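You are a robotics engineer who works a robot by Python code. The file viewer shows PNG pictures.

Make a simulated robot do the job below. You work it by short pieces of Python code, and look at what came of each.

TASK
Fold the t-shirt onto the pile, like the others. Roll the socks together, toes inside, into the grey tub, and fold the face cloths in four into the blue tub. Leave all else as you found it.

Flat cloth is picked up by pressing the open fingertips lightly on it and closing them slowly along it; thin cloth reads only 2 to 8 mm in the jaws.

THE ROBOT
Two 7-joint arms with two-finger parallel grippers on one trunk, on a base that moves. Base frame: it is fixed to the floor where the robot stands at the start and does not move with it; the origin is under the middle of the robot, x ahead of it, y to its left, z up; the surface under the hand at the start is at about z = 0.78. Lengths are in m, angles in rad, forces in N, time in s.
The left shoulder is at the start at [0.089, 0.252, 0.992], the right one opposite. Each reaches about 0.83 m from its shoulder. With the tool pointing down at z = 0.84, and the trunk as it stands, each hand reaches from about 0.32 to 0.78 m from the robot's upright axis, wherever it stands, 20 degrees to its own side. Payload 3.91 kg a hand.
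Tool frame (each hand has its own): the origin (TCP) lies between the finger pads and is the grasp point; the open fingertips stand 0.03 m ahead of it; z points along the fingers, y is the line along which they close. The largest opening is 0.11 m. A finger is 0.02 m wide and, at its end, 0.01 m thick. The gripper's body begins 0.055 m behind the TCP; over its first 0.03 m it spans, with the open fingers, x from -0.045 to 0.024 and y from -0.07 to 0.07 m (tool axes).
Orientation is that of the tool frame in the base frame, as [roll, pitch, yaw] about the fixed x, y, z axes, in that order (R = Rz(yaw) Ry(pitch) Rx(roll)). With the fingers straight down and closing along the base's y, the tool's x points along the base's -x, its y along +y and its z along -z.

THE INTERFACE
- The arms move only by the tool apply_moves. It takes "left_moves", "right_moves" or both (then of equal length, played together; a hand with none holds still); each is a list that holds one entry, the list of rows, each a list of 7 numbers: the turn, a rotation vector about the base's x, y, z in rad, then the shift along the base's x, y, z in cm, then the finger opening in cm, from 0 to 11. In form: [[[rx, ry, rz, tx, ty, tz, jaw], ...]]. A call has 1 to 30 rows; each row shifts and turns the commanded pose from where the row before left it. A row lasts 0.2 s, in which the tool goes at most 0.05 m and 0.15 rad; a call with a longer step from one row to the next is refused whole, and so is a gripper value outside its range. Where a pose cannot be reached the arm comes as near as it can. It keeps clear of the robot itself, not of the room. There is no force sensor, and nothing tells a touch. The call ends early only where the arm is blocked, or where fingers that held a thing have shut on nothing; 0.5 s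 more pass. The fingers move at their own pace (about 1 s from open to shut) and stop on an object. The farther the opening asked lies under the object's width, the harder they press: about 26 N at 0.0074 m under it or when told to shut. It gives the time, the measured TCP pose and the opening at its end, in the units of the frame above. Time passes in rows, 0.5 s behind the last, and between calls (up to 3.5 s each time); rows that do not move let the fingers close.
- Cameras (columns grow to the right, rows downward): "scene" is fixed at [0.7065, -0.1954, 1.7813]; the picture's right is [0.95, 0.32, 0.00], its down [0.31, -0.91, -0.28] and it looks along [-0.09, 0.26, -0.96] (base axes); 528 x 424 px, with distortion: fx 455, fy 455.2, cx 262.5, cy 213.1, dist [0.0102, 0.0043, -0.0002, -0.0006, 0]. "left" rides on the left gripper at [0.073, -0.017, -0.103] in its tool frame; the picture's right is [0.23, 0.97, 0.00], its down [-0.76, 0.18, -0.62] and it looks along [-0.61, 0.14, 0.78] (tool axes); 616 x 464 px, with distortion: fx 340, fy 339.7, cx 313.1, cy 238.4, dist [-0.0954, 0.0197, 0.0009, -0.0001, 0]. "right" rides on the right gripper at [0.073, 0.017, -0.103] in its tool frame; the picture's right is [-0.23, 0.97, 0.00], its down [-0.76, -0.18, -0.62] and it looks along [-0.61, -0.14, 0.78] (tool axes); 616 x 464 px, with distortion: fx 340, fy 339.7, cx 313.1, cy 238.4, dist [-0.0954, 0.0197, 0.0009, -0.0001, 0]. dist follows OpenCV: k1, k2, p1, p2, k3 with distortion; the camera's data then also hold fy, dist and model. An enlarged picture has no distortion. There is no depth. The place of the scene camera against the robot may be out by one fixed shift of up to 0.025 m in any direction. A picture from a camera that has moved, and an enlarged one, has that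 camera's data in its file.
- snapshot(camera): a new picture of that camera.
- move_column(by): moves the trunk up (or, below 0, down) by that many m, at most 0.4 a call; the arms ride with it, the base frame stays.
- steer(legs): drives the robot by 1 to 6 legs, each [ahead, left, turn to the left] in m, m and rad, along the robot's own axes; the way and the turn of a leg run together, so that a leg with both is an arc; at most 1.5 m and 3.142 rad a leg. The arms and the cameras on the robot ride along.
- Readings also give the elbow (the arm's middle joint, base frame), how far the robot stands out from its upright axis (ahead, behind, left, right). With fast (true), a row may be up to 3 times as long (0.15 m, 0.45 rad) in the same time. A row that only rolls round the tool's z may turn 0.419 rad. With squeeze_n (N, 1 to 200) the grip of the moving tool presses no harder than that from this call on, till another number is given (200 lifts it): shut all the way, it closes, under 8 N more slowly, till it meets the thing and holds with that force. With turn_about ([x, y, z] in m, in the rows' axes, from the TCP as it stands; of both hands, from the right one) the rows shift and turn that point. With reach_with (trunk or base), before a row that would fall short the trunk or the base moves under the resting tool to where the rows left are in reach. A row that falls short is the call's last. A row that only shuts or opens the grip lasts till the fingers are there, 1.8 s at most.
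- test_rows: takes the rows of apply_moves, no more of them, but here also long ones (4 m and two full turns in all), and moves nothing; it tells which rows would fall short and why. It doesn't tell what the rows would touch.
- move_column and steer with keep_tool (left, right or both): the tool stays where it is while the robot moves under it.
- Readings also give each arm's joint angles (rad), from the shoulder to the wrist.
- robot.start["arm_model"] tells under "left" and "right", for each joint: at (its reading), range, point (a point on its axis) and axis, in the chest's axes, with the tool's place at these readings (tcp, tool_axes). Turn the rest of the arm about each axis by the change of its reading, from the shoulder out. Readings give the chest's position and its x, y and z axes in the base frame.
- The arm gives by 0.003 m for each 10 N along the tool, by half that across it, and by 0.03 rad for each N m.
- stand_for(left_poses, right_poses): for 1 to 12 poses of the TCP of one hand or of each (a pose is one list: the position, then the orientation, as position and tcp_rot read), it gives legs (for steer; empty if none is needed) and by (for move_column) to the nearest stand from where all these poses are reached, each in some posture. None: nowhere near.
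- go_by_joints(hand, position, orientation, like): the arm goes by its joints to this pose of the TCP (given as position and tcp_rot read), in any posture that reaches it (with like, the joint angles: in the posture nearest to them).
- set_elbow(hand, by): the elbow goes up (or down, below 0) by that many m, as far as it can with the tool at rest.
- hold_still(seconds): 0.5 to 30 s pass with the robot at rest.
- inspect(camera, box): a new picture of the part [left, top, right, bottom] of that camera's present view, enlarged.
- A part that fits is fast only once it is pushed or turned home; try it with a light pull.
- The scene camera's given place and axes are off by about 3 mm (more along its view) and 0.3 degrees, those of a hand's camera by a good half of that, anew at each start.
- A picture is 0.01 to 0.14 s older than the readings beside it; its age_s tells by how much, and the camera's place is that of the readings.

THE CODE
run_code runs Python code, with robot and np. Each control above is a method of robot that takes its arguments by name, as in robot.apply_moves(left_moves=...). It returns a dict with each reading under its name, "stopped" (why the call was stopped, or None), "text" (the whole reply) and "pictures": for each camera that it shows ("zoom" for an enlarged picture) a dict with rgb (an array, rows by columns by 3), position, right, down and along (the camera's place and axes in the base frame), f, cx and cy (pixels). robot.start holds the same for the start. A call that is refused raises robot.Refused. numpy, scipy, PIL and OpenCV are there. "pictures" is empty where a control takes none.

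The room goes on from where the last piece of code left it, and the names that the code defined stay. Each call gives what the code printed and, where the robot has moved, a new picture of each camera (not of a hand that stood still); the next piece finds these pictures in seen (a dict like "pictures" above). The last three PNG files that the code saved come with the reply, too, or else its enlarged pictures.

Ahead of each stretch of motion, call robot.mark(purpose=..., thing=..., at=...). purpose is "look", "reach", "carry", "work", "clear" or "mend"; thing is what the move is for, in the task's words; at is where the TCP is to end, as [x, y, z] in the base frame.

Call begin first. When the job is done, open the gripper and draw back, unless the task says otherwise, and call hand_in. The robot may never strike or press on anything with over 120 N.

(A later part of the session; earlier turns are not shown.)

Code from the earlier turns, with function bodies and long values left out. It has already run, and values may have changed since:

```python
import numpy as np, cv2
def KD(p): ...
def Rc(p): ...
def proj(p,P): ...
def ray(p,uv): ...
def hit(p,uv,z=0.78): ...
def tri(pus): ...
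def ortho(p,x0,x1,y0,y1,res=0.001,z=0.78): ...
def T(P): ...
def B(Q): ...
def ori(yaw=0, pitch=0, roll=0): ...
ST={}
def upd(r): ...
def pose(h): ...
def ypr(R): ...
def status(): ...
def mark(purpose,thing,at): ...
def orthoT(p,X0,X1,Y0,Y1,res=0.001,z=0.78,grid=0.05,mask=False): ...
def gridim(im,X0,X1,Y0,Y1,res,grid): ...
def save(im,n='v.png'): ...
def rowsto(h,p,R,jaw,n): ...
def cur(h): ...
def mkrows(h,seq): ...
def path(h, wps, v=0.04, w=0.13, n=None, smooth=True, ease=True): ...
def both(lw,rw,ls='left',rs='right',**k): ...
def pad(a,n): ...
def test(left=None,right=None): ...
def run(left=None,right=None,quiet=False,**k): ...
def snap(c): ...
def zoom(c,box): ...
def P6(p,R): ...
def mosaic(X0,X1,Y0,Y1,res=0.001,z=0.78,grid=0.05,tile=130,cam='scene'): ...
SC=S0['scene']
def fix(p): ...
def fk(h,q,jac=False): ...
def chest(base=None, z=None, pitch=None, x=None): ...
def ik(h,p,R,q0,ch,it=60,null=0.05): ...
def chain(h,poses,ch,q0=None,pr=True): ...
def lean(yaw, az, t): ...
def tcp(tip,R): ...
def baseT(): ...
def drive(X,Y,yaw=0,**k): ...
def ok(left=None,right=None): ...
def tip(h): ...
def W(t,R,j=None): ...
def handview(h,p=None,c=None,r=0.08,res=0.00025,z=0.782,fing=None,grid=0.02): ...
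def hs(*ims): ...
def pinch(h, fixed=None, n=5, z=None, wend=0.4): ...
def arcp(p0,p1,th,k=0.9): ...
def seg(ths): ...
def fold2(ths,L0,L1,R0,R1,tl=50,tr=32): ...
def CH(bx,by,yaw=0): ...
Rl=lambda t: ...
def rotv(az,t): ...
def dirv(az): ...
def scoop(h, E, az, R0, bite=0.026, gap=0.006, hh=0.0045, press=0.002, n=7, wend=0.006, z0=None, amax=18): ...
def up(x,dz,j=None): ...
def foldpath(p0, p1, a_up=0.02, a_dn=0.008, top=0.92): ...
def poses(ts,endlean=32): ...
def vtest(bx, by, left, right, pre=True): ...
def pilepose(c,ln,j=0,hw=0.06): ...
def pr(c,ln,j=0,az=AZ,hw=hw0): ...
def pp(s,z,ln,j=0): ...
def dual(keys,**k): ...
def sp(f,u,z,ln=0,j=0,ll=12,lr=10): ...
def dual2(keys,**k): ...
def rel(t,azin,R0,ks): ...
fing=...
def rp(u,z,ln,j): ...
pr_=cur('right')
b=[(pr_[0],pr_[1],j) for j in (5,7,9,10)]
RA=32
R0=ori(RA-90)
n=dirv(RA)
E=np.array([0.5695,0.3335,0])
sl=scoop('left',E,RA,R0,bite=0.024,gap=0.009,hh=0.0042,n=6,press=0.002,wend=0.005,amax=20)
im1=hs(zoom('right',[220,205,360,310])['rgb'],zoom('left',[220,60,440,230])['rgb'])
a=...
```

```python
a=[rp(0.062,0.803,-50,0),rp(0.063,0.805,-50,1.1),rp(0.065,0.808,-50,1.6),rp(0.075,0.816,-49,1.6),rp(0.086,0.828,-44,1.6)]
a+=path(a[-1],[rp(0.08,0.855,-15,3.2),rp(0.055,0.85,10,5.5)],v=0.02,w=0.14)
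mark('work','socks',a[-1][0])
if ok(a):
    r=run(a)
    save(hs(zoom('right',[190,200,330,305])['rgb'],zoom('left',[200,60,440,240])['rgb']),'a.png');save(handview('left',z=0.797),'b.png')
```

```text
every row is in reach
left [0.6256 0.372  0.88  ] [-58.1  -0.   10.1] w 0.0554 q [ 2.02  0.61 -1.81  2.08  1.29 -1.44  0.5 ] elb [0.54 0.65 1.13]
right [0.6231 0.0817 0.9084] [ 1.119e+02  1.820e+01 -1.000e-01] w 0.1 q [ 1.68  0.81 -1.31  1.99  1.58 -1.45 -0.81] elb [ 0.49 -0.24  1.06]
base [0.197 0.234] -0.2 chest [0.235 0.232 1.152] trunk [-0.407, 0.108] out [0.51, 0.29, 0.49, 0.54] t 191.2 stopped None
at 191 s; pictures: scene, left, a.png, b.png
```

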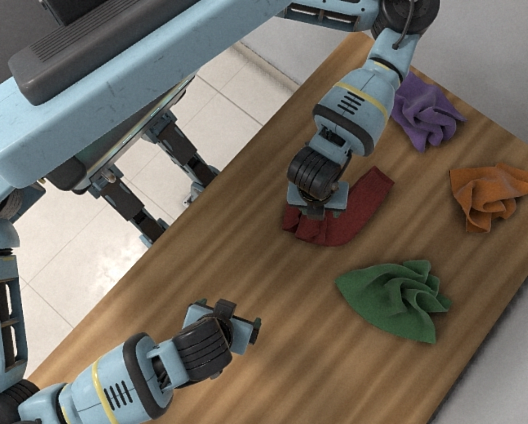

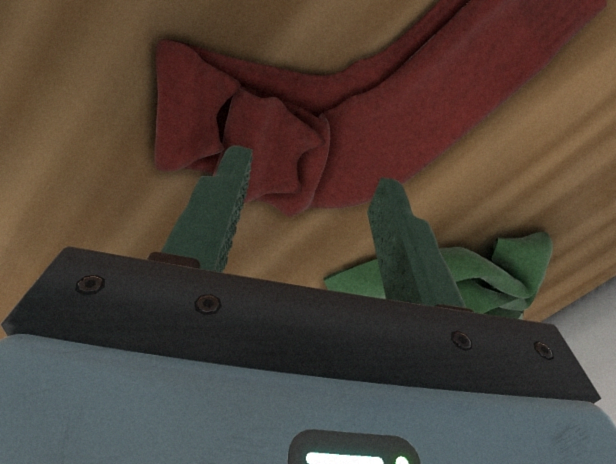

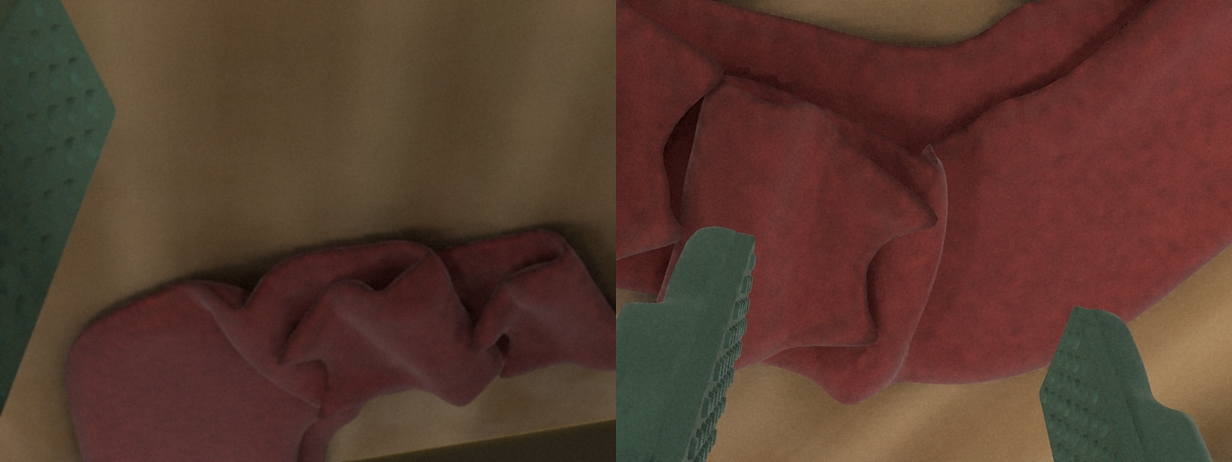

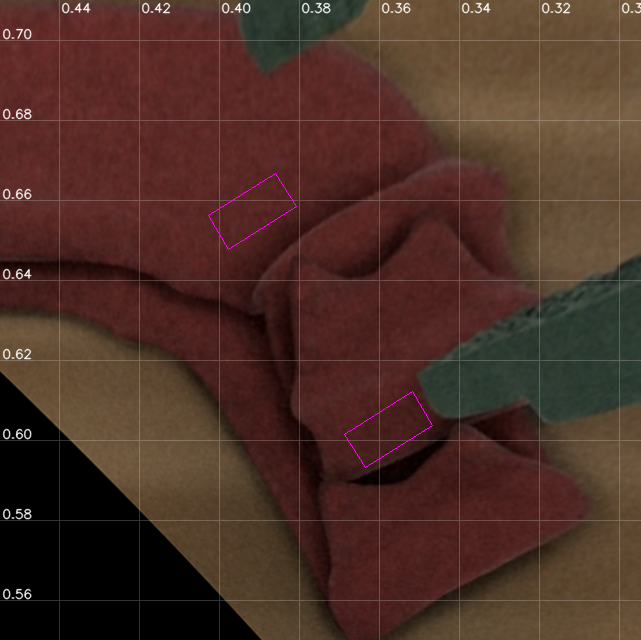

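```python
save(handview('left',z=0.79,c=[0.6,0.35],r=0.07,res=0.0002),'b.png')
lft=dirv(RA+90)
E=np.array([0.567,0.336,0])
sl=scoop('left',E,RA,R0,bite=0.024,gap=0.009,hh=0.0042,n=6,press=0.002,wend=0.005,amax=20)
RP=ori(RA+90,48)
def presspose(c,RP,j=0.6):
    # c: where the lower corner of the fingertips is to be
    return W(np.array(c)-RP.apply([0.01,0,0]),RP,j)
C1=np.array([0.622,0.369,0])
pp1=presspose(C1-lft*0.030+[0,0,0.795],RP)
stand=presspose(C1-lft*0.075+[0,0,0.835],RP)
t0=np.array([0.584,0.345,0.786])
ok([rp(0.058,0.806,-50,0),rp(0.058,0.806,-50,0),rp(0.058,0.83,-20,0),rp(0.035,0.79,20,0)],[stand,pp1,pp1,pp1])
```

```text
every row is in reach
at 191 s; pictures: scene, b.png
```

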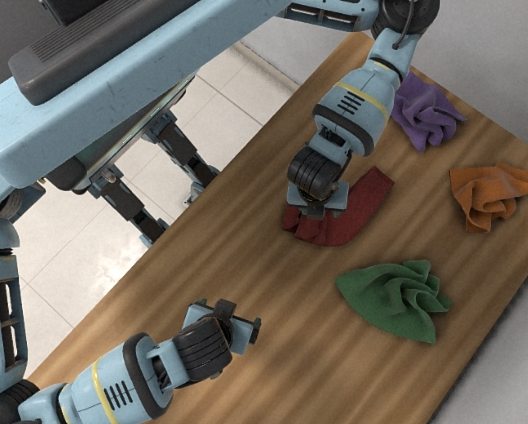

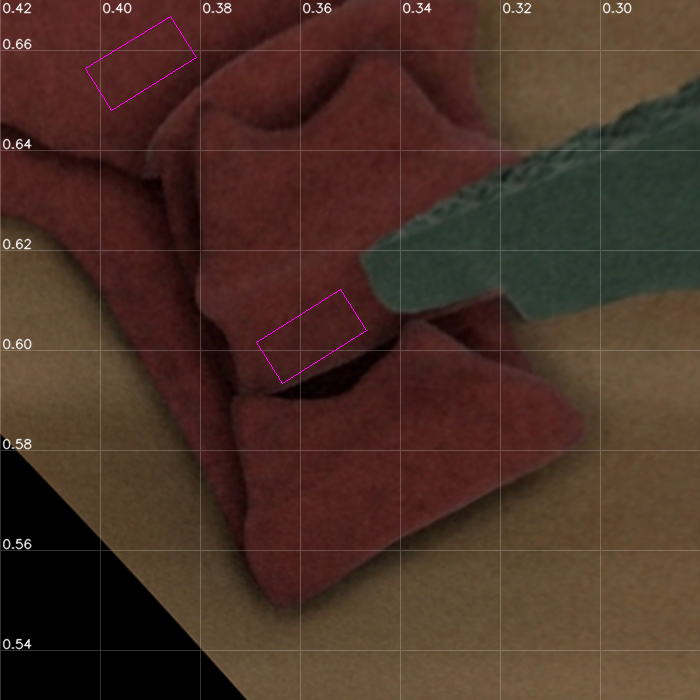

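```python
E=np.array([0.5645,0.3355,0])
sl=scoop('left',E,RA,R0,bite=0.022,gap=0.009,hh=0.0042,n=6,press=0.002,wend=0.005,amax=20)
mark('mend','socks',sl[-1][0])
a=path('left',[up(sl[0],0.03),up(sl[0],0.008),sl[0]],v=0.022);a=a+[sl[0]]+sl[1:]+[sl[-1]]
b=path('right',[stand],v=0.03,n=len(a))
if ok(pad(a,len(b)),b):
  r=run(a,b,quiet=True);print(ST['left_width'])
  im1=hs(zoom('right',[170,60,450,270])['rgb'],zoom('left',[220,60,440,230])['rgb'])
  t0=tip('left')
  if ST['left_width']>0.003:
    a=path('left',[rp(0.002,0.797,16,0),rp(0.012,0.815,-4,0),rp(0.034,0.821,-26,0),rp(0.054,0.815,-42,0),rp(0.064,0.805,-50,0)],v=0.014,w=0.14)
    mark('work','socks',a[-1][0])
    r=run(a)
    save(np.vstack([im1,hs(zoom('right',[170,60,450,270])['rgb'],zoom('left',[220,60,440,230])['rgb'])]),'a.png')
    u=proj(fix(SC),B([0.63,0.37,0.8]))[0];save(mosaic(0.55,0.75,0.28,0.48,0.0003,z=0.80,grid=0.02,tile=90),'b.png')
```

```text
every row is in reach
left off by [-0.0026 -0.0003  0.0025] 0.008
0.0041
left [0.6518 0.3917 0.825 ] [-58.1   0.1 -50.2] w 0.0041 q [ 1.69  0.56 -1.6   1.23  2.18 -1.61 -0.43] elb [0.53 0.63 1.04]
right [0.6689 0.2922 0.8629] [ 1.223e+02  4.760e+01 -1.000e-01] w 0.0056 q [ 1.53  0.22 -1.24  1.28  1.83 -1.31 -1.26] elb [ 0.55 -0.06  0.99]
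base [0.197 0.234] -0.2 chest [0.235 0.232 1.152] trunk [-0.407, 0.108] out [0.64, 0.29, 0.47, 0.37] t 197.3 stopped None
at 197 s; pictures: scene, right, left, a.png, b.png
```

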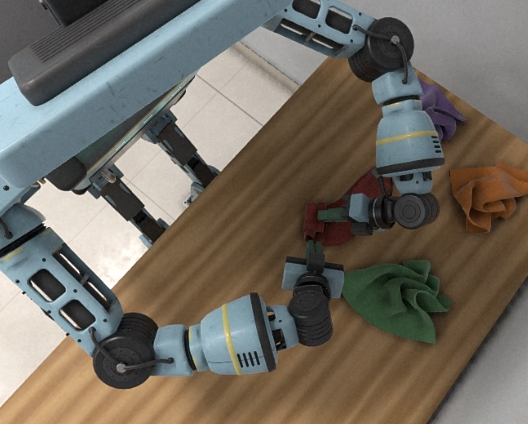

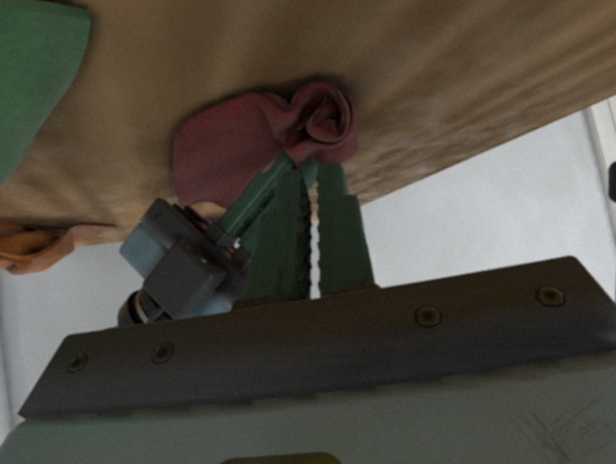

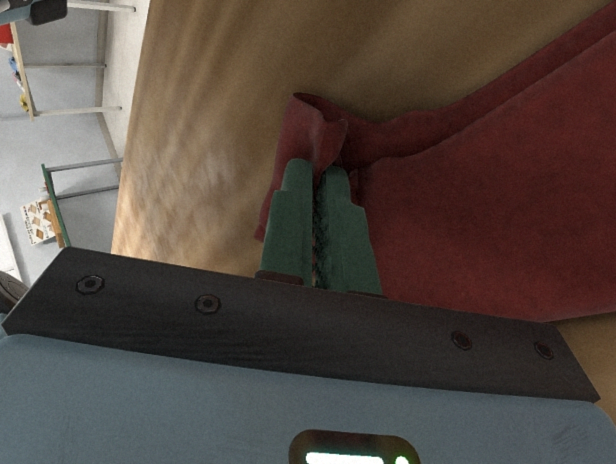

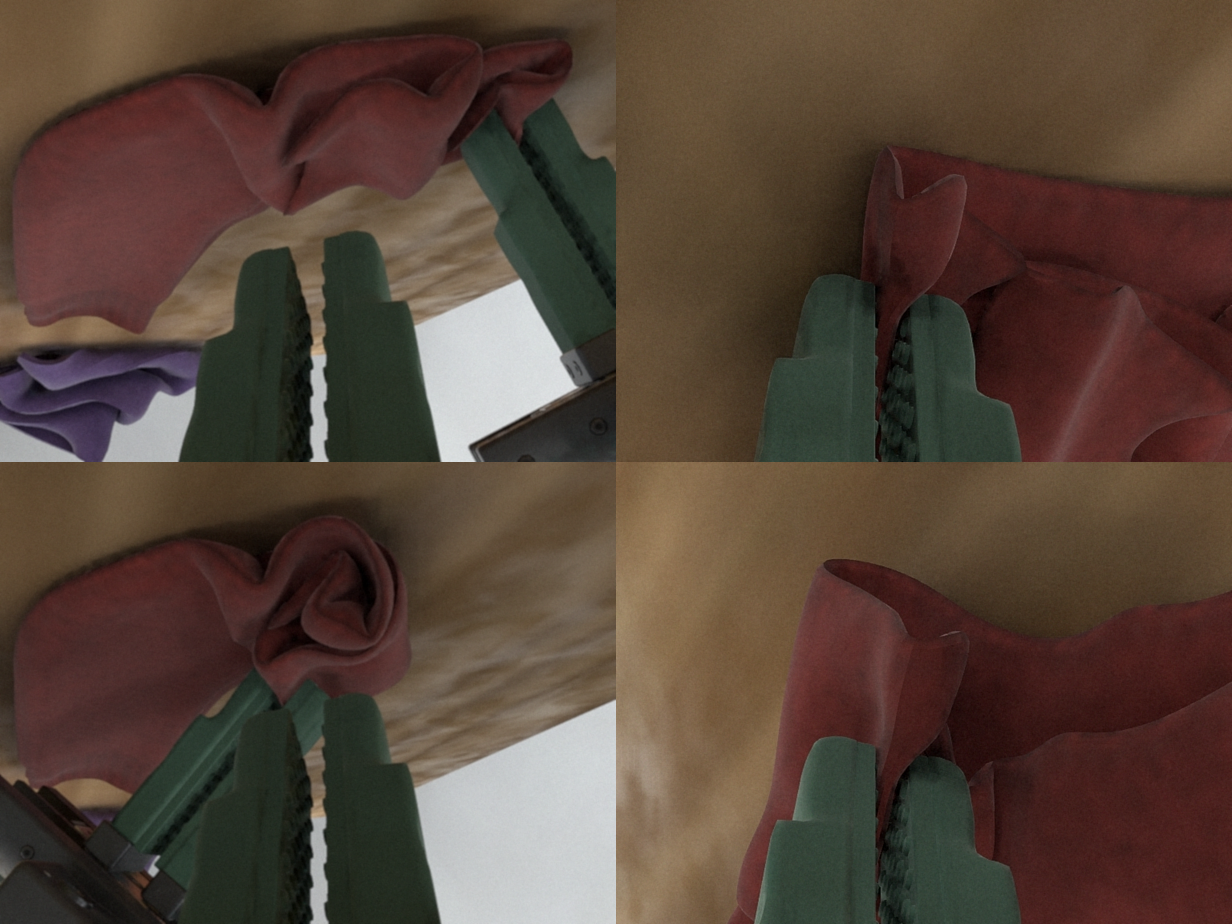

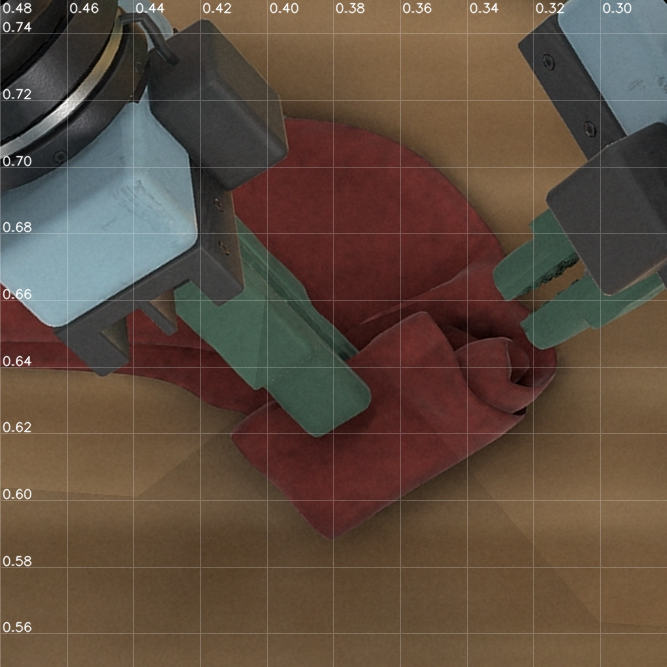

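```python
C=0.713*n-0.038*lft
b=path('right',[presspose(C-lft*0.008+[0,0,0.83],RP),presspose(C+[0,0,0.815],RP),presspose(C+[0,0,0.796],RP)],v=0.015)
mark('work','socks',b[-1][0])
if ok(None,b):
    r=run(None,b);print(pose('right')[0]-b[-1][0])
    save(hs(zoom('right',[170,60,450,270])['rgb'],zoom('left',[200,60,440,240])['rgb']),'a.png')
```

```text
every row is in reach
left [0.6516 0.3918 0.8247] [-58.1  -0.  -50. ] w 0.0041 q [ 1.68  0.56 -1.6   1.23  2.18 -1.61 -0.43] elb [0.53 0.63 1.04]
right [0.6326 0.3327 0.8241] [ 1.223e+02  4.780e+01 -1.000e-01] w 0.0056 q [ 1.46  0.16 -1.3   1.3   1.76 -1.2  -1.22] elb [ 0.54 -0.04  0.97]
base [0.197 0.234] -0.2 chest [0.235 0.232 1.153] trunk [-0.407, 0.108] out [0.64, 0.29, 0.47, 0.35] t 199.2 stopped None
[-0.00041944  0.00031057  0.00059463]
at 199 s; pictures: scene, right, a.png
```

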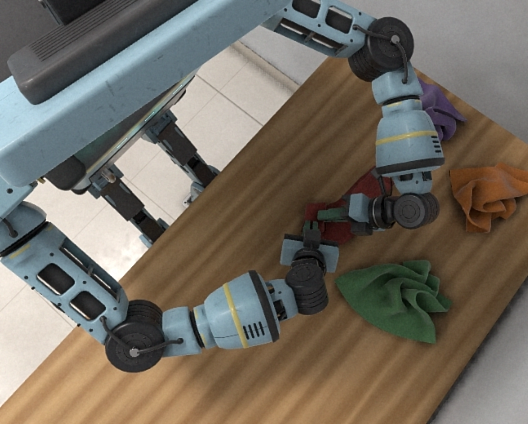

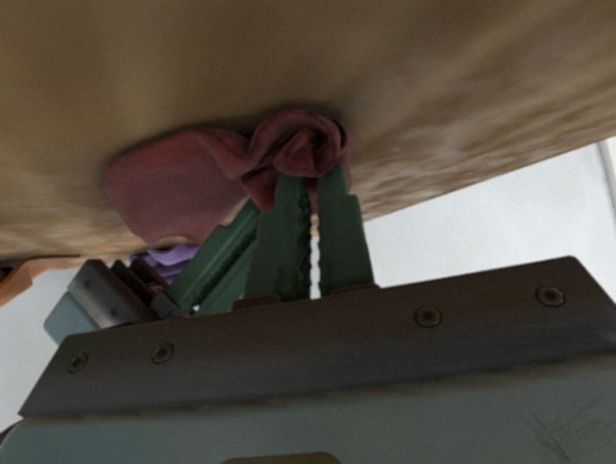

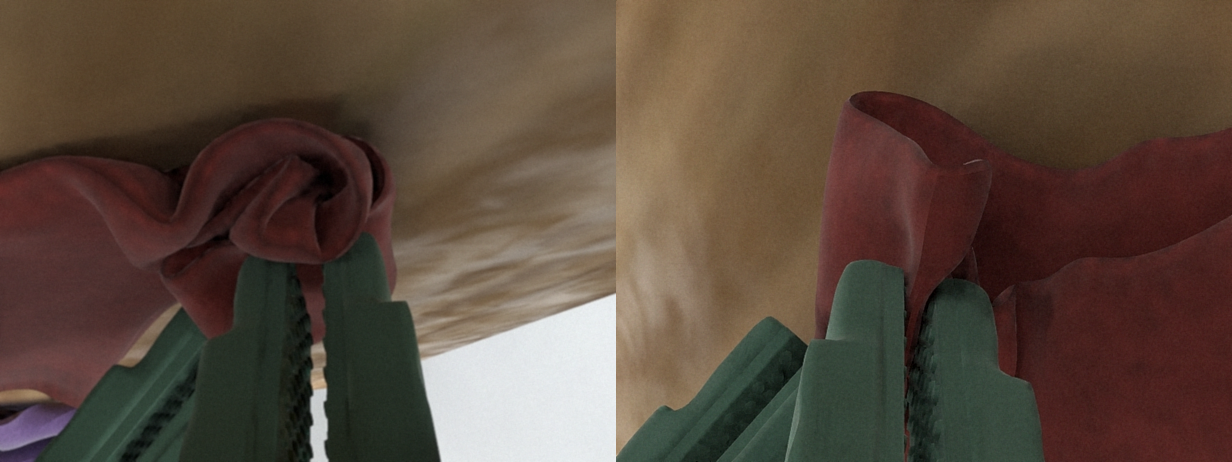

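```python
E=0.7005*n-0.010*lft
sl=scoop('left',E,RA,R0,bite=0.028,gap=0.012,hh=0.010,n=6,press=0.0015,wend=0.012,amax=24)
a=[rp(0.065,0.807,-50,1.1),rp(0.067,0.810,-50,1.6),rp(0.077,0.818,-49,1.6),rp(0.086,0.83,-44,1.6)]
a+=path(a[-1],[rp(0.075,0.85,-18,3.0),up(sl[0],0.045)],v=0.02,w=0.14,ease=False)
mark('work','socks',sl[0][0])
if ok(a+sl):
    r=run(a)
    save(hs(zoom('right',[170,60,450,270])['rgb'],zoom('left',[200,60,440,240])['rgb']),'a.png');save(handview('left',z=0.795,fing=fing(sl[0])),'b.png')
```

```text
every row is in reach
left [0.6012 0.365  0.8602] [-58.1  -0.2  12. ] w 0.0406 q [ 2.01  0.57 -1.88  2.15  1.21 -1.44  0.62] elb [0.55 0.64 1.13]
right [0.6326 0.3328 0.8239] [122.3  47.7   0. ] w 0.0056 q [ 1.46  0.16 -1.3   1.3   1.76 -1.2  -1.22] elb [ 0.54 -0.04  0.97]
base [0.197 0.234] -0.2 chest [0.235 0.233 1.152] trunk [-0.407, 0.108] out [0.58, 0.29, 0.48, 0.35] t 202.0 stopped None
at 202 s; pictures: scene, left, a.png, b.png
```

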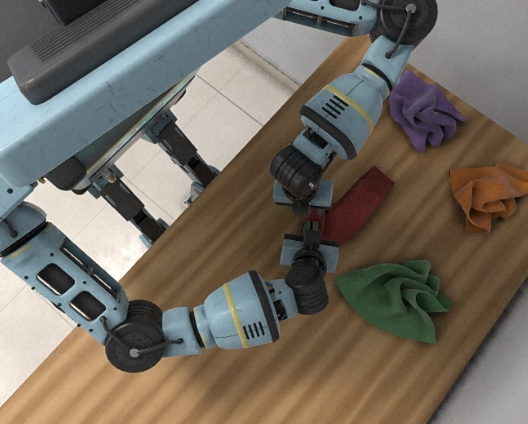

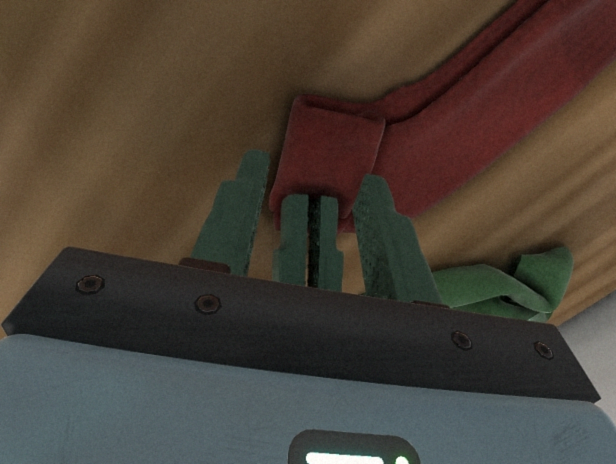

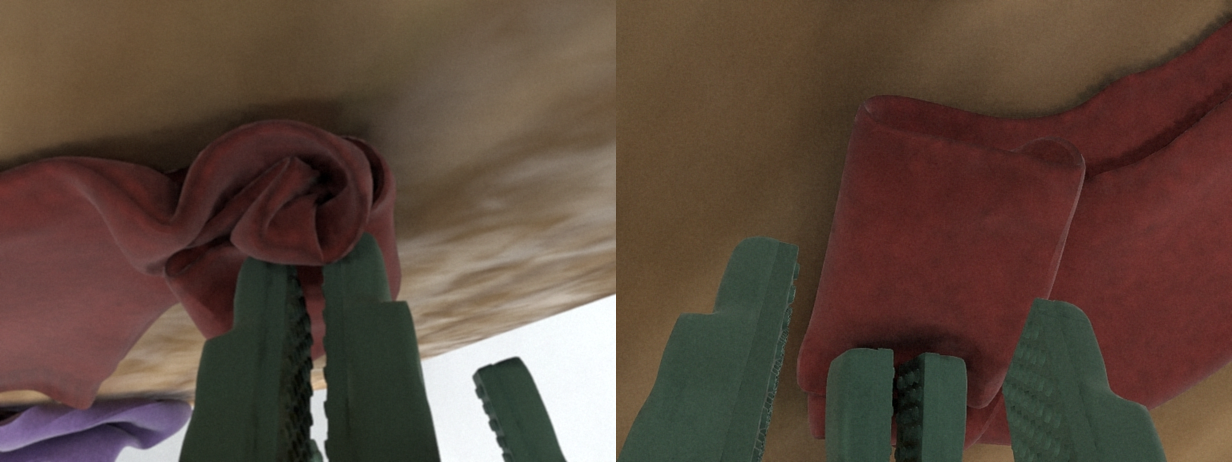

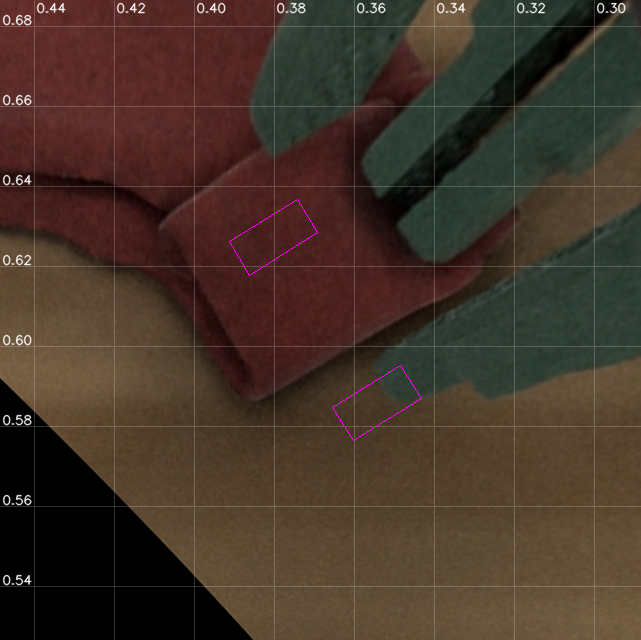

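```python
E=0.7015*n-0.0135*lft
sl=scoop('left',E,RA,R0,bite=0.029,gap=0.011,hh=0.010,n=6,press=0.0015,wend=0.012,amax=24)
a=path('left',[up(sl[0],0.02),up(sl[0],0.006),sl[0]],v=0.018)+[sl[0]]
rb=cur('right');b=[rb]*len(a)
back=presspose(C-lft*0.06+[0,0,0.84],RP)
b2=path(rb,[presspose(C-lft*0.008+[0,0,0.812],RP),back],v=0.025)
a+=[sl[0]]*2+sl[1:]+[sl[-1]];b+=b2
mark('work','socks',sl[-1][0])
if ok(a,pad(b,len(a))):
    r=run(a,b);print(tip('left'))
    save(hs(zoom('right',[200,40,480,250])['rgb'],zoom('left',[200,60,440,240])['rgb']),'a.png')
```

```text
every row is in reach
left [0.611  0.3669 0.8173] [-57.9  -0.   24.3] w 0.0078 q [ 1.94  0.48 -2.    2.12  0.93 -1.51  0.78] elb [0.56 0.61 1.11]
right [0.664  0.282  0.8678] [ 1.223e+02  4.760e+01 -1.000e-01] w 0.0056 q [ 1.51  0.25 -1.23  1.33  1.82 -1.32 -1.24] elb [ 0.54 -0.08  0.99]
base [0.197 0.234] -0.2 chest [0.234 0.232 1.153] trunk [-0.407, 0.108] out [0.61, 0.29, 0.45, 0.38] t 205.9 stopped None
[0.62148639 0.37342021 0.7899638 ]
at 206 s; pictures: scene, right, left, a.png
```

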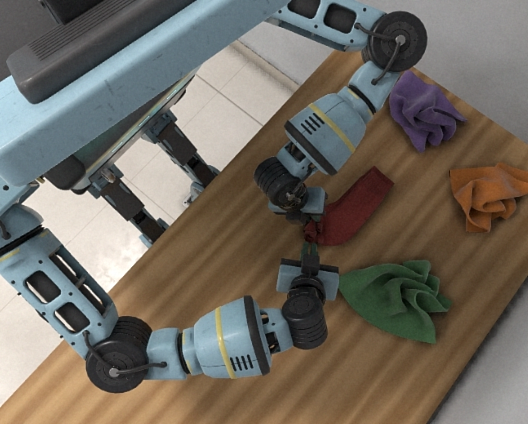

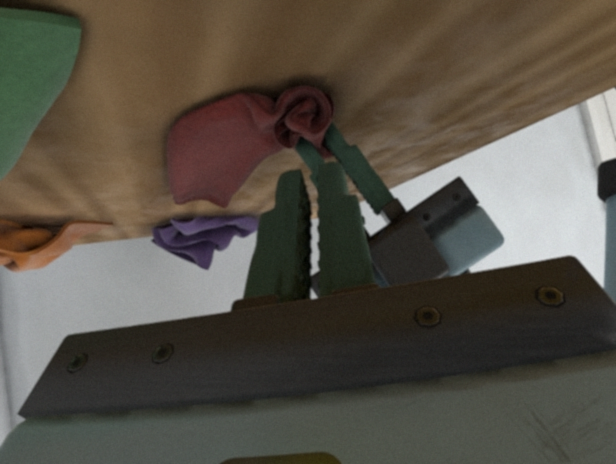

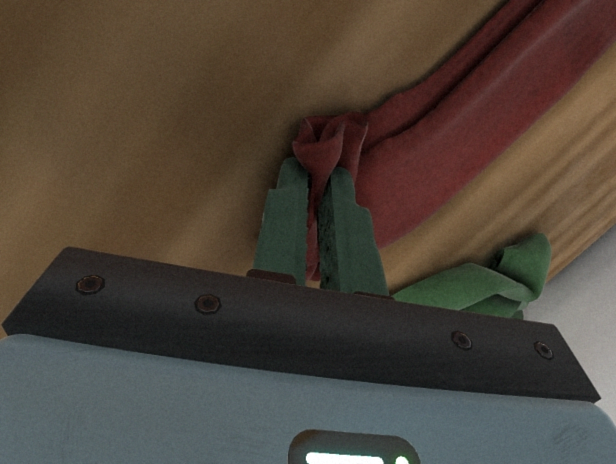

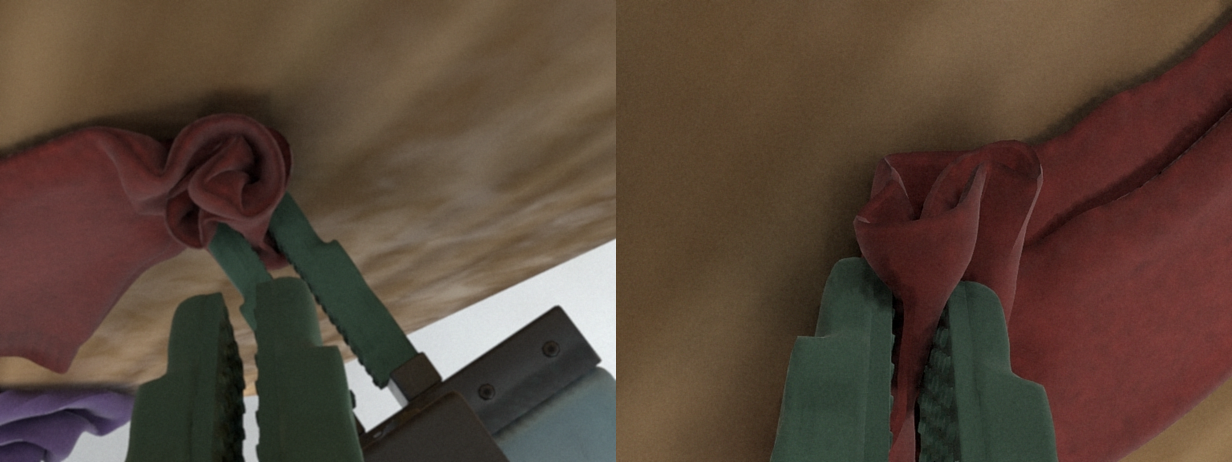

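```python
t0=tip('left')
def rq(u,z,ln,j,az,ra): return W(np.r_[t0[:2],z]+dirv(az)*u,rotv(ra,ln)*ori(ra-90),j)
a=path('left',[rq(0.003,0.803,20,0,40,32),rq(0.016,0.822,0,0,42,38),rq(0.04,0.829,-24,0,45,47),rq(0.063,0.822,-42,0,48,56),rq(0.075,0.811,-50,0,49,61)],v=0.014,w=0.14)
mark('work','socks',a[-1][0])
if ok(a):
    r=run(a);print(tip('left'))
    save(hs(zoom('right',[150,40,430,250])['rgb'],zoom('left',[200,60,440,240])['rgb']),'a.png');save(mosaic(0.57,0.77,0.31,0.58,0.0003,z=0.80,grid=0.02,tile=90),'b.png')
```

```text
every row is in reach
left [0.6815 0.4511 0.83  ] [-28.9   0.2 -50. ] w 0.0068 q [ 1.66  0.81 -1.57  1.32  2.29 -1.34 -0.22] elb [0.49 0.7  1.05]
right [0.664  0.2822 0.8673] [122.3  47.7  -0. ] w 0.0056 q [ 1.52  0.26 -1.23  1.33  1.82 -1.32 -1.24] elb [ 0.54 -0.08  0.99]
base [0.197 0.234] -0.2 chest [0.235 0.232 1.152] trunk [-0.407, 0.108] out [0.61, 0.29, 0.54, 0.38] t 208.8 stopped None
[0.67046967 0.43097895 0.81071487]
at 209 s; pictures: scene, left, a.png, b.png
```

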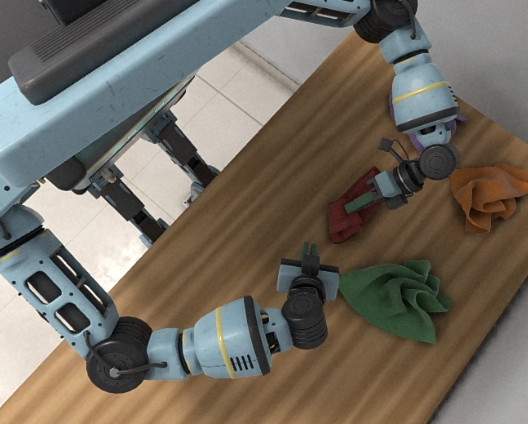

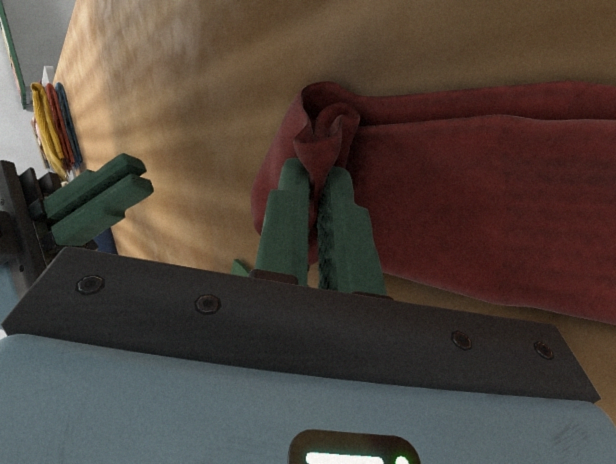

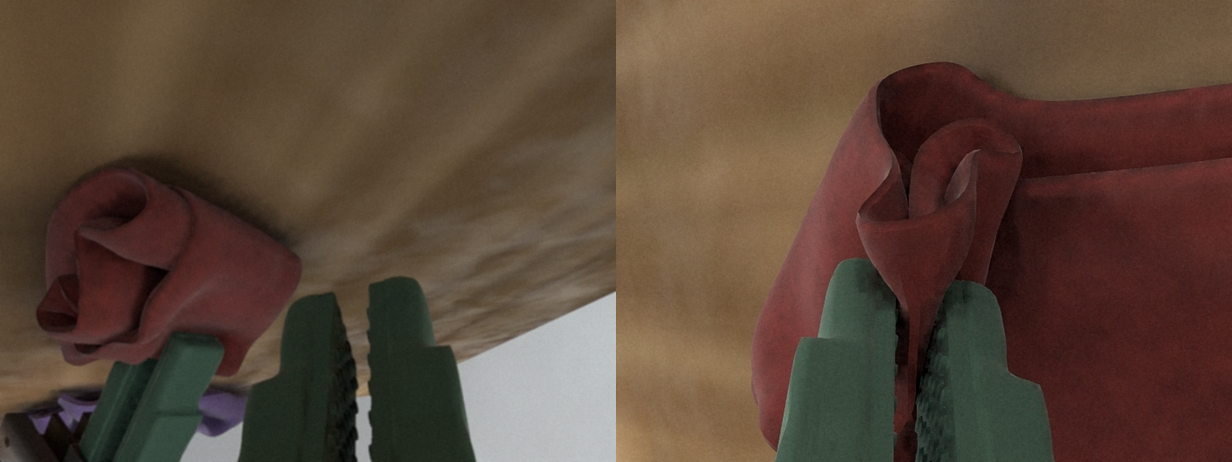

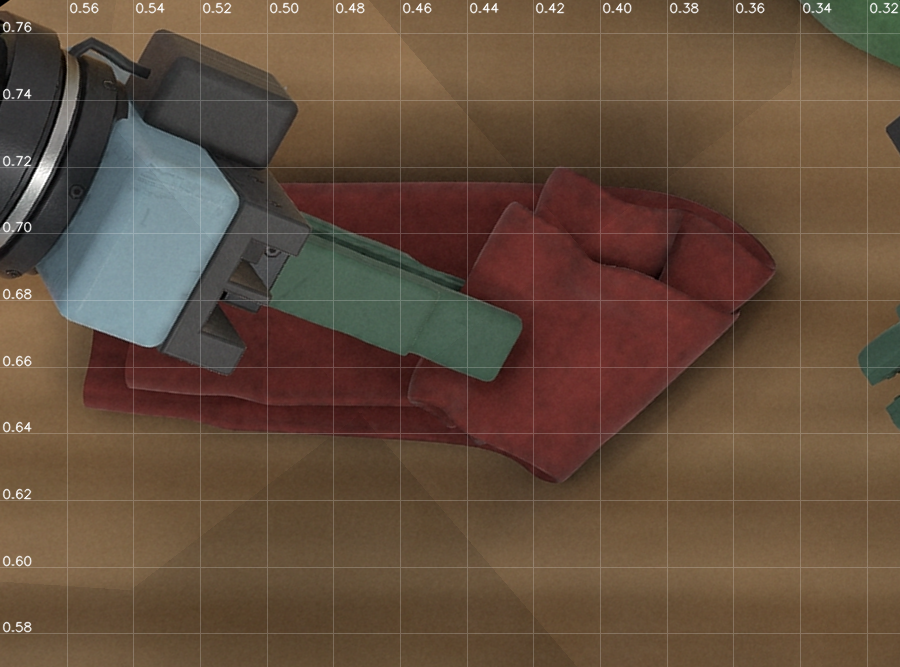

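```python
RP=ori(130,46)
C=np.array([0.698-0.007,0.411+0.002,0]);lf=dirv(130)
b=path('right',[presspose(C-lf*0.045+[0,0,0.84],RP),presspose(C-lf*0.005+[0,0,0.825],RP),presspose(C+[0,0,0.799],RP)],v=0.022)
RA=51;R0=ori(RA-90);n=dirv(RA);lft=dirv(RA+90)
E=np.array([0.653,0.3855,0])
sl=scoop('left',E,RA,R0,bite=0.031,gap=0.011,hh=0.012,n=6,press=0.0015,wend=0.014,amax=24)
def rr(u,z,ln,j,ra=61): return W(np.r_[t1[:2],z]+dirv(61)*u,rotv(ra,ln)*ori(ra-90),j)
t1=tip('left')
a=[cur('left')]*len(b)+[rr(0.001,0.812,-50,1.4),rr(0.003,0.815,-50,2.0),rr(0.013,0.823,-49,2.0),rr(0.022,0.835,-44,2.0)]
a+=path(a[-1],[rr(0.01,0.858,-18,3.0,56),up(sl[0],0.045)],v=0.02,w=0.14,ease=False)
mark('work','socks',sl[0][0])
if ok(a+sl,pad(b,len(a+sl))):
    r=run(a,b)
    save(hs(zoom('right',[170,60,450,270])['rgb'],zoom('left',[200,60,440,240])['rgb']),'a.png');save(handview('left',z=0.797,fing=fing(sl[0])),'b.png')
```

```text
right hand would fall short: row 6, 9, 10 (row 6: the arm would meet the robot's body; short by 0.008 m and 0.017 rad; the last pose is in reach with the trunk moved by -0.05 m; with reach_with the robot looks for a place from which the rows are in reach)
at 209 s; pictures: scene
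```

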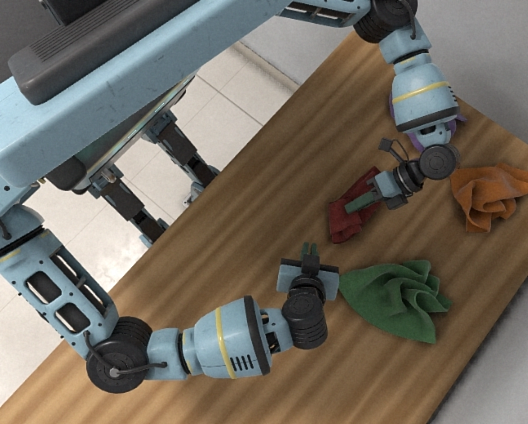

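```python
RP=ori(112,46);lf=dirv(118)
C=np.array([0.700-0.007,0.408+0.002,0])
b=path('right',[presspose(C-lf*0.045+[0,0,0.84],RP),presspose(C-lf*0.005+[0,0,0.825],RP),presspose(C+[0,0,0.799],RP)],v=0.022)
a=[cur('left')]*len(b)+[rr(0.001,0.812,-50,1.4),rr(0.003,0.815,-50,2.0),rr(0.013,0.823,-49,2.0),rr(0.022,0.835,-44,2.0)]
a+=path(a[-1],[rr(0.01,0.858,-18,3.0,56),up(sl[0],0.045)],v=0.02,w=0.14,ease=False)
if ok(a+sl,pad(b,len(a+sl))):
    r=run(a,b)
    save(hs(zoom('right',[170,60,450,270])['rgb'],zoom('left',[200,60,440,240])['rgb']),'a.png');save(handview('left',z=0.797,fing=fing(sl[0])),'b.png')
```

```text
every row is in reach
left [0.6545 0.3875 0.8613] [-38.9  -0.   13.7] w 0.0418 q [ 2.04  0.56 -1.9   1.96  1.28 -1.44  0.77] elb [0.55 0.64 1.14]
right [0.6979 0.3963 0.8272] [112.4  46.2  -0.3] w 0.0056 q [ 1.54 -0.1  -1.28  0.88  1.74 -1.14 -1.23] elb [0.55 0.04 1.  ]
base [0.197 0.234] -0.2 chest [0.234 0.232 1.153] trunk [-0.407, 0.108] out [0.62, 0.29, 0.47, 0.31] t 214.0 stopped None
at 214 s; pictures: scene, right, left, a.png, b.png
```

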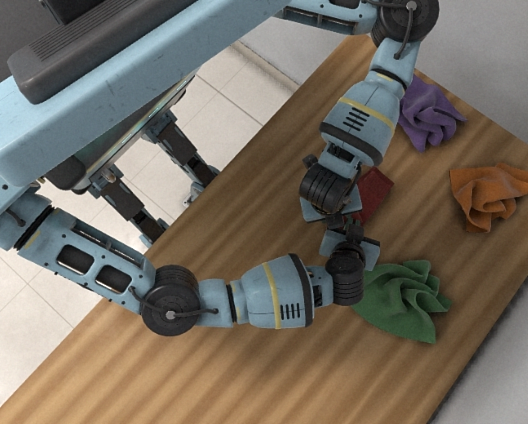

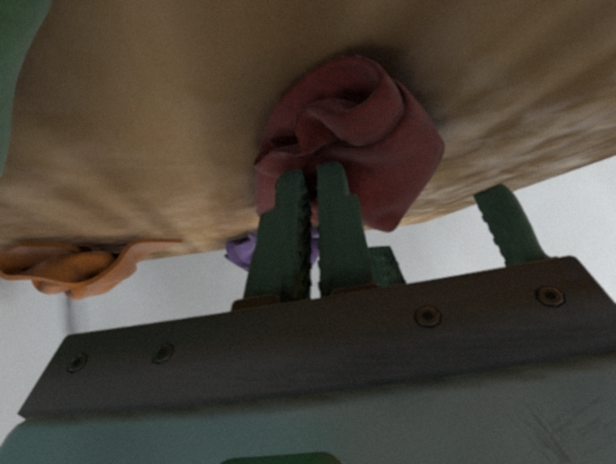

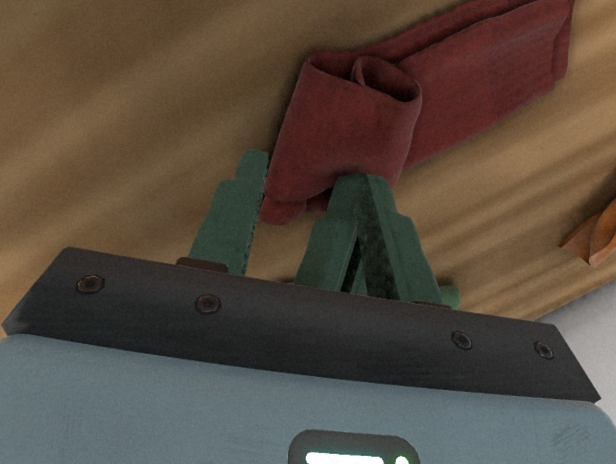

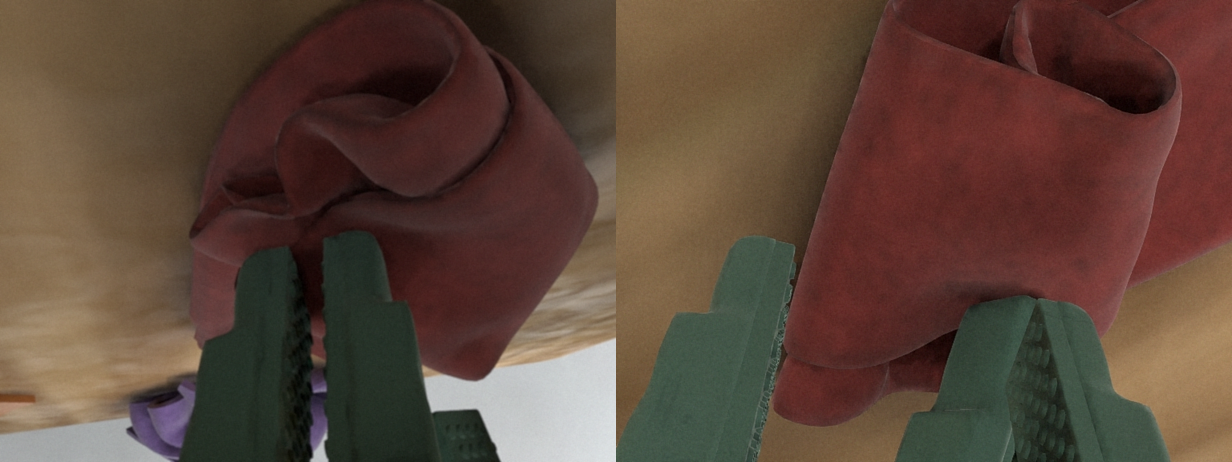

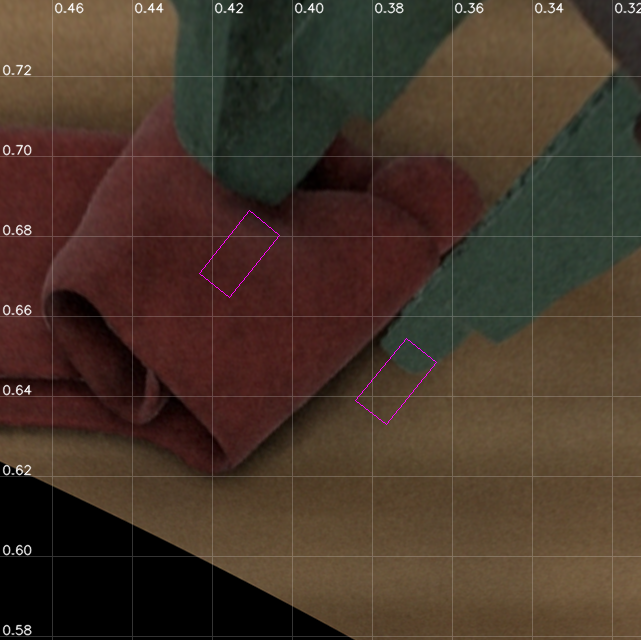

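```python
RA=49;R0=ori(RA-90);n=dirv(RA)
E=np.array([0.6505,0.3875,0])
sl=scoop('left',E,RA,R0,bite=0.033,gap=0.010,hh=0.011,n=7,press=0.0015,wend=0.012,amax=24)
a=path('left',[up(sl[0],0.025),up(sl[0],0.014)],v=0.015,ease=False)
rb=cur('right');b=[rb]*len(a)
back=presspose(C-lf*0.075+[0,0,0.85],ori(108,44))
b+=path(rb,[presspose(C-lf*0.012+[0,0,0.815],RP),back],v=0.025)
a+=[up(sl[0],0.012),up(sl[0],0.005),sl[0],sl[0]]+sl[1:]+[sl[-1]]
mark('work','socks',sl[-1][0])
if ok(a,pad(b,len(a))):
  r=run(a,b,quiet=True);t0=tip('left');print(t0,ST['left_width'])
  im1=hs(zoom('right',[170,40,450,250])['rgb'],zoom('left',[200,60,440,240])['rgb'])
  def rs(p,ln,j,ra): return W(p,rotv(ra,ln)*ori(ra-90),j)
  t1=np.array([0.675,0.488,0.815]);mid=lambda f,z:np.r_[(t0+(t1-t0)*f)[:2],z]
  a=path('left',[rs(mid(0.04,0.805),20,0,49),rs(mid(0.22,0.827),0,0,58),rs(mid(0.53,0.836),-24,0,71),rs(mid(0.84,0.828),-42,0,84),rs(t1,-50,0,90)],v=0.014,w=0.14)
  mark('work','socks',a[-1][0])
  if ST['left_width']>0.005 and ok(a):
    r=run(a)
    save(np.vstack([im1,hs(zoom('right',[170,40,450,250])['rgb'],zoom('left',[200,60,440,240])['rgb'])]),'a.png');save(mosaic(0.57,0.77,0.36,0.62,0.0003,z=0.80,grid=0.02,tile=90),'b.png')
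```

```text
every row is in reach
[0.66783859 0.40734682 0.78993919] 0.0078
every row is in reach
left [0.6751 0.5107 0.8346] [ -0.1   0.2 -50. ] w 0.0075 q [ 1.6   1.11 -1.56  1.58  2.33 -0.95  0.02] elb [0.41 0.77 1.07]
right [0.732  0.331  0.8784] [108.1  44.1  -0.2] w 0.0056 q [ 1.62  0.09 -1.26  1.07  1.76 -1.19 -1.1 ] elb [ 0.56 -0.02  1.02]
base [0.197 0.234] -0.2 chest [0.235 0.232 1.153] trunk [-0.407, 0.108] out [0.64, 0.29, 0.6, 0.33] t 225.3 stopped None
at 225 s; pictures: scene, right, left, a.png, b.png
```

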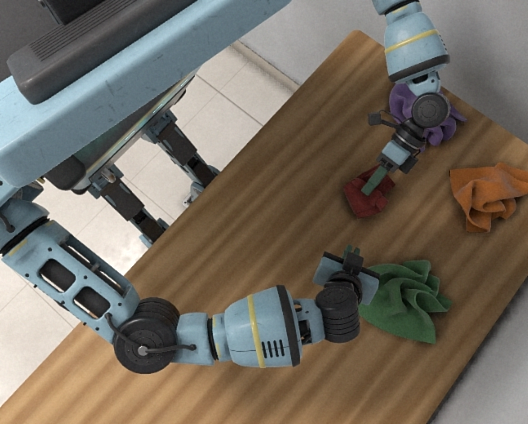

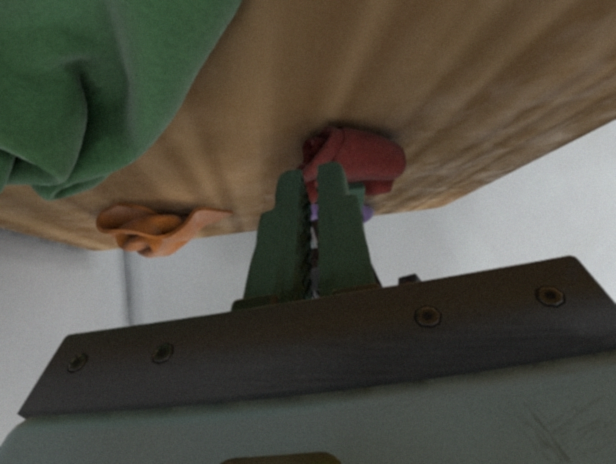

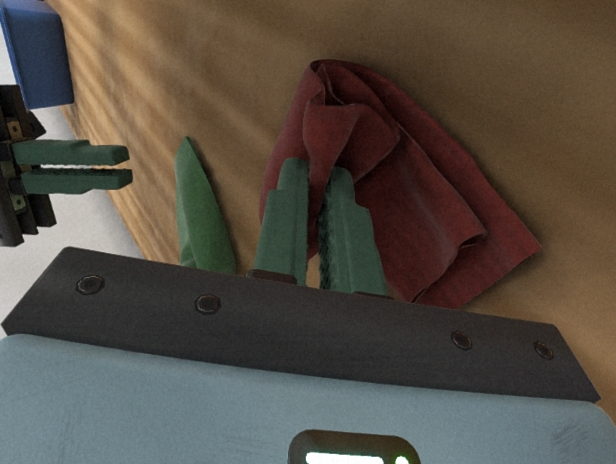

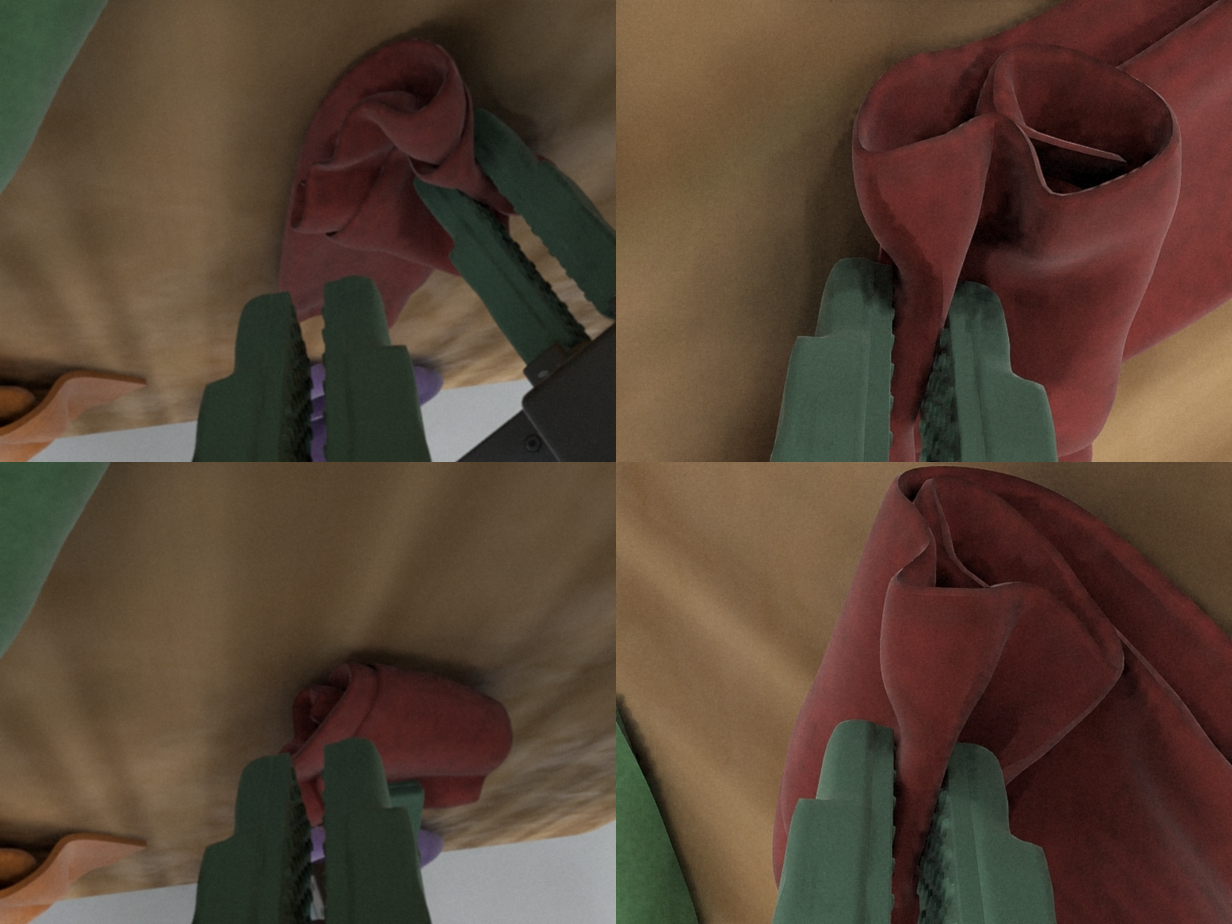

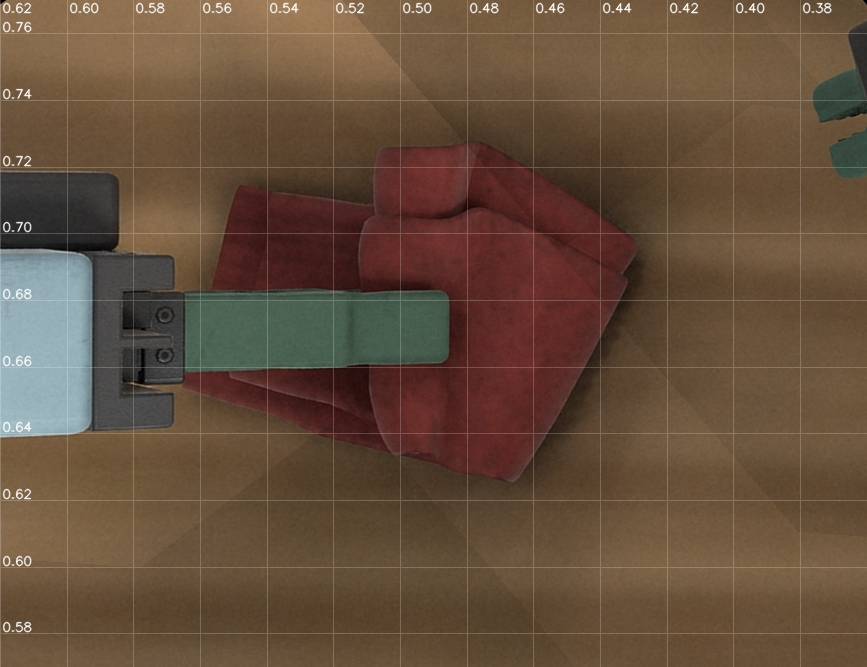

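```python
t1=tip('left')
def rr(u,z,ln,j,ra=90): return W(np.r_[t1[:2],z]+dirv(90)*u,rotv(ra,ln)*ori(ra-90),j)
RA=72;R0=ori(RA-90);n=dirv(RA)
E=np.array([0.668,0.442,0])
sl=scoop('left',E,RA,R0,bite=0.04,gap=0.011,hh=0.014,n=7,press=0.0015,wend=0.014,amax=24)
a=[rr(0.005,0.809,-50,0),rr(0.007,0.805,-50,0),rr(0.008,0.807,-50,1.5),rr(0.010,0.811,-50,2.1),rr(0.020,0.819,-49,2.1),rr(0.030,0.832,-44,2.1)]
a+=path(a[-1],[rr(0.018,0.862,-18,3.5,82),up(sl[0],0.055)],v=0.02,w=0.14,ease=False)
mark('work','socks',sl[0][0])
if ok(a+sl):
    r=run(a)
    save(hs(zoom('right',[220,70,460,250])['rgb'],zoom('left',[180,30,460,240])['rgb']),'a.png');save(handview('left',z=0.80,fing=fing(sl[0]),c=[0.675,0.48]),'b.png')
```

```text
every row is in reach
left [0.6698 0.4502 0.8739] [-17.9   0.2  13.8] w 0.0513 q [ 2.04  0.7  -1.85  1.91  1.34 -1.5   0.94] elb [0.53 0.68 1.14]
right [0.7318 0.3314 0.8787] [108.1  44.   -0.2] w 0.0056 q [ 1.62  0.09 -1.26  1.07  1.76 -1.19 -1.1 ] elb [ 0.56 -0.02  1.02]
base [0.197 0.234] -0.2 chest [0.235 0.233 1.152] trunk [-0.407, 0.108] out [0.64, 0.29, 0.51, 0.33] t 228.6 stopped None
at 229 s; pictures: scene, left, a.png, b.png
```

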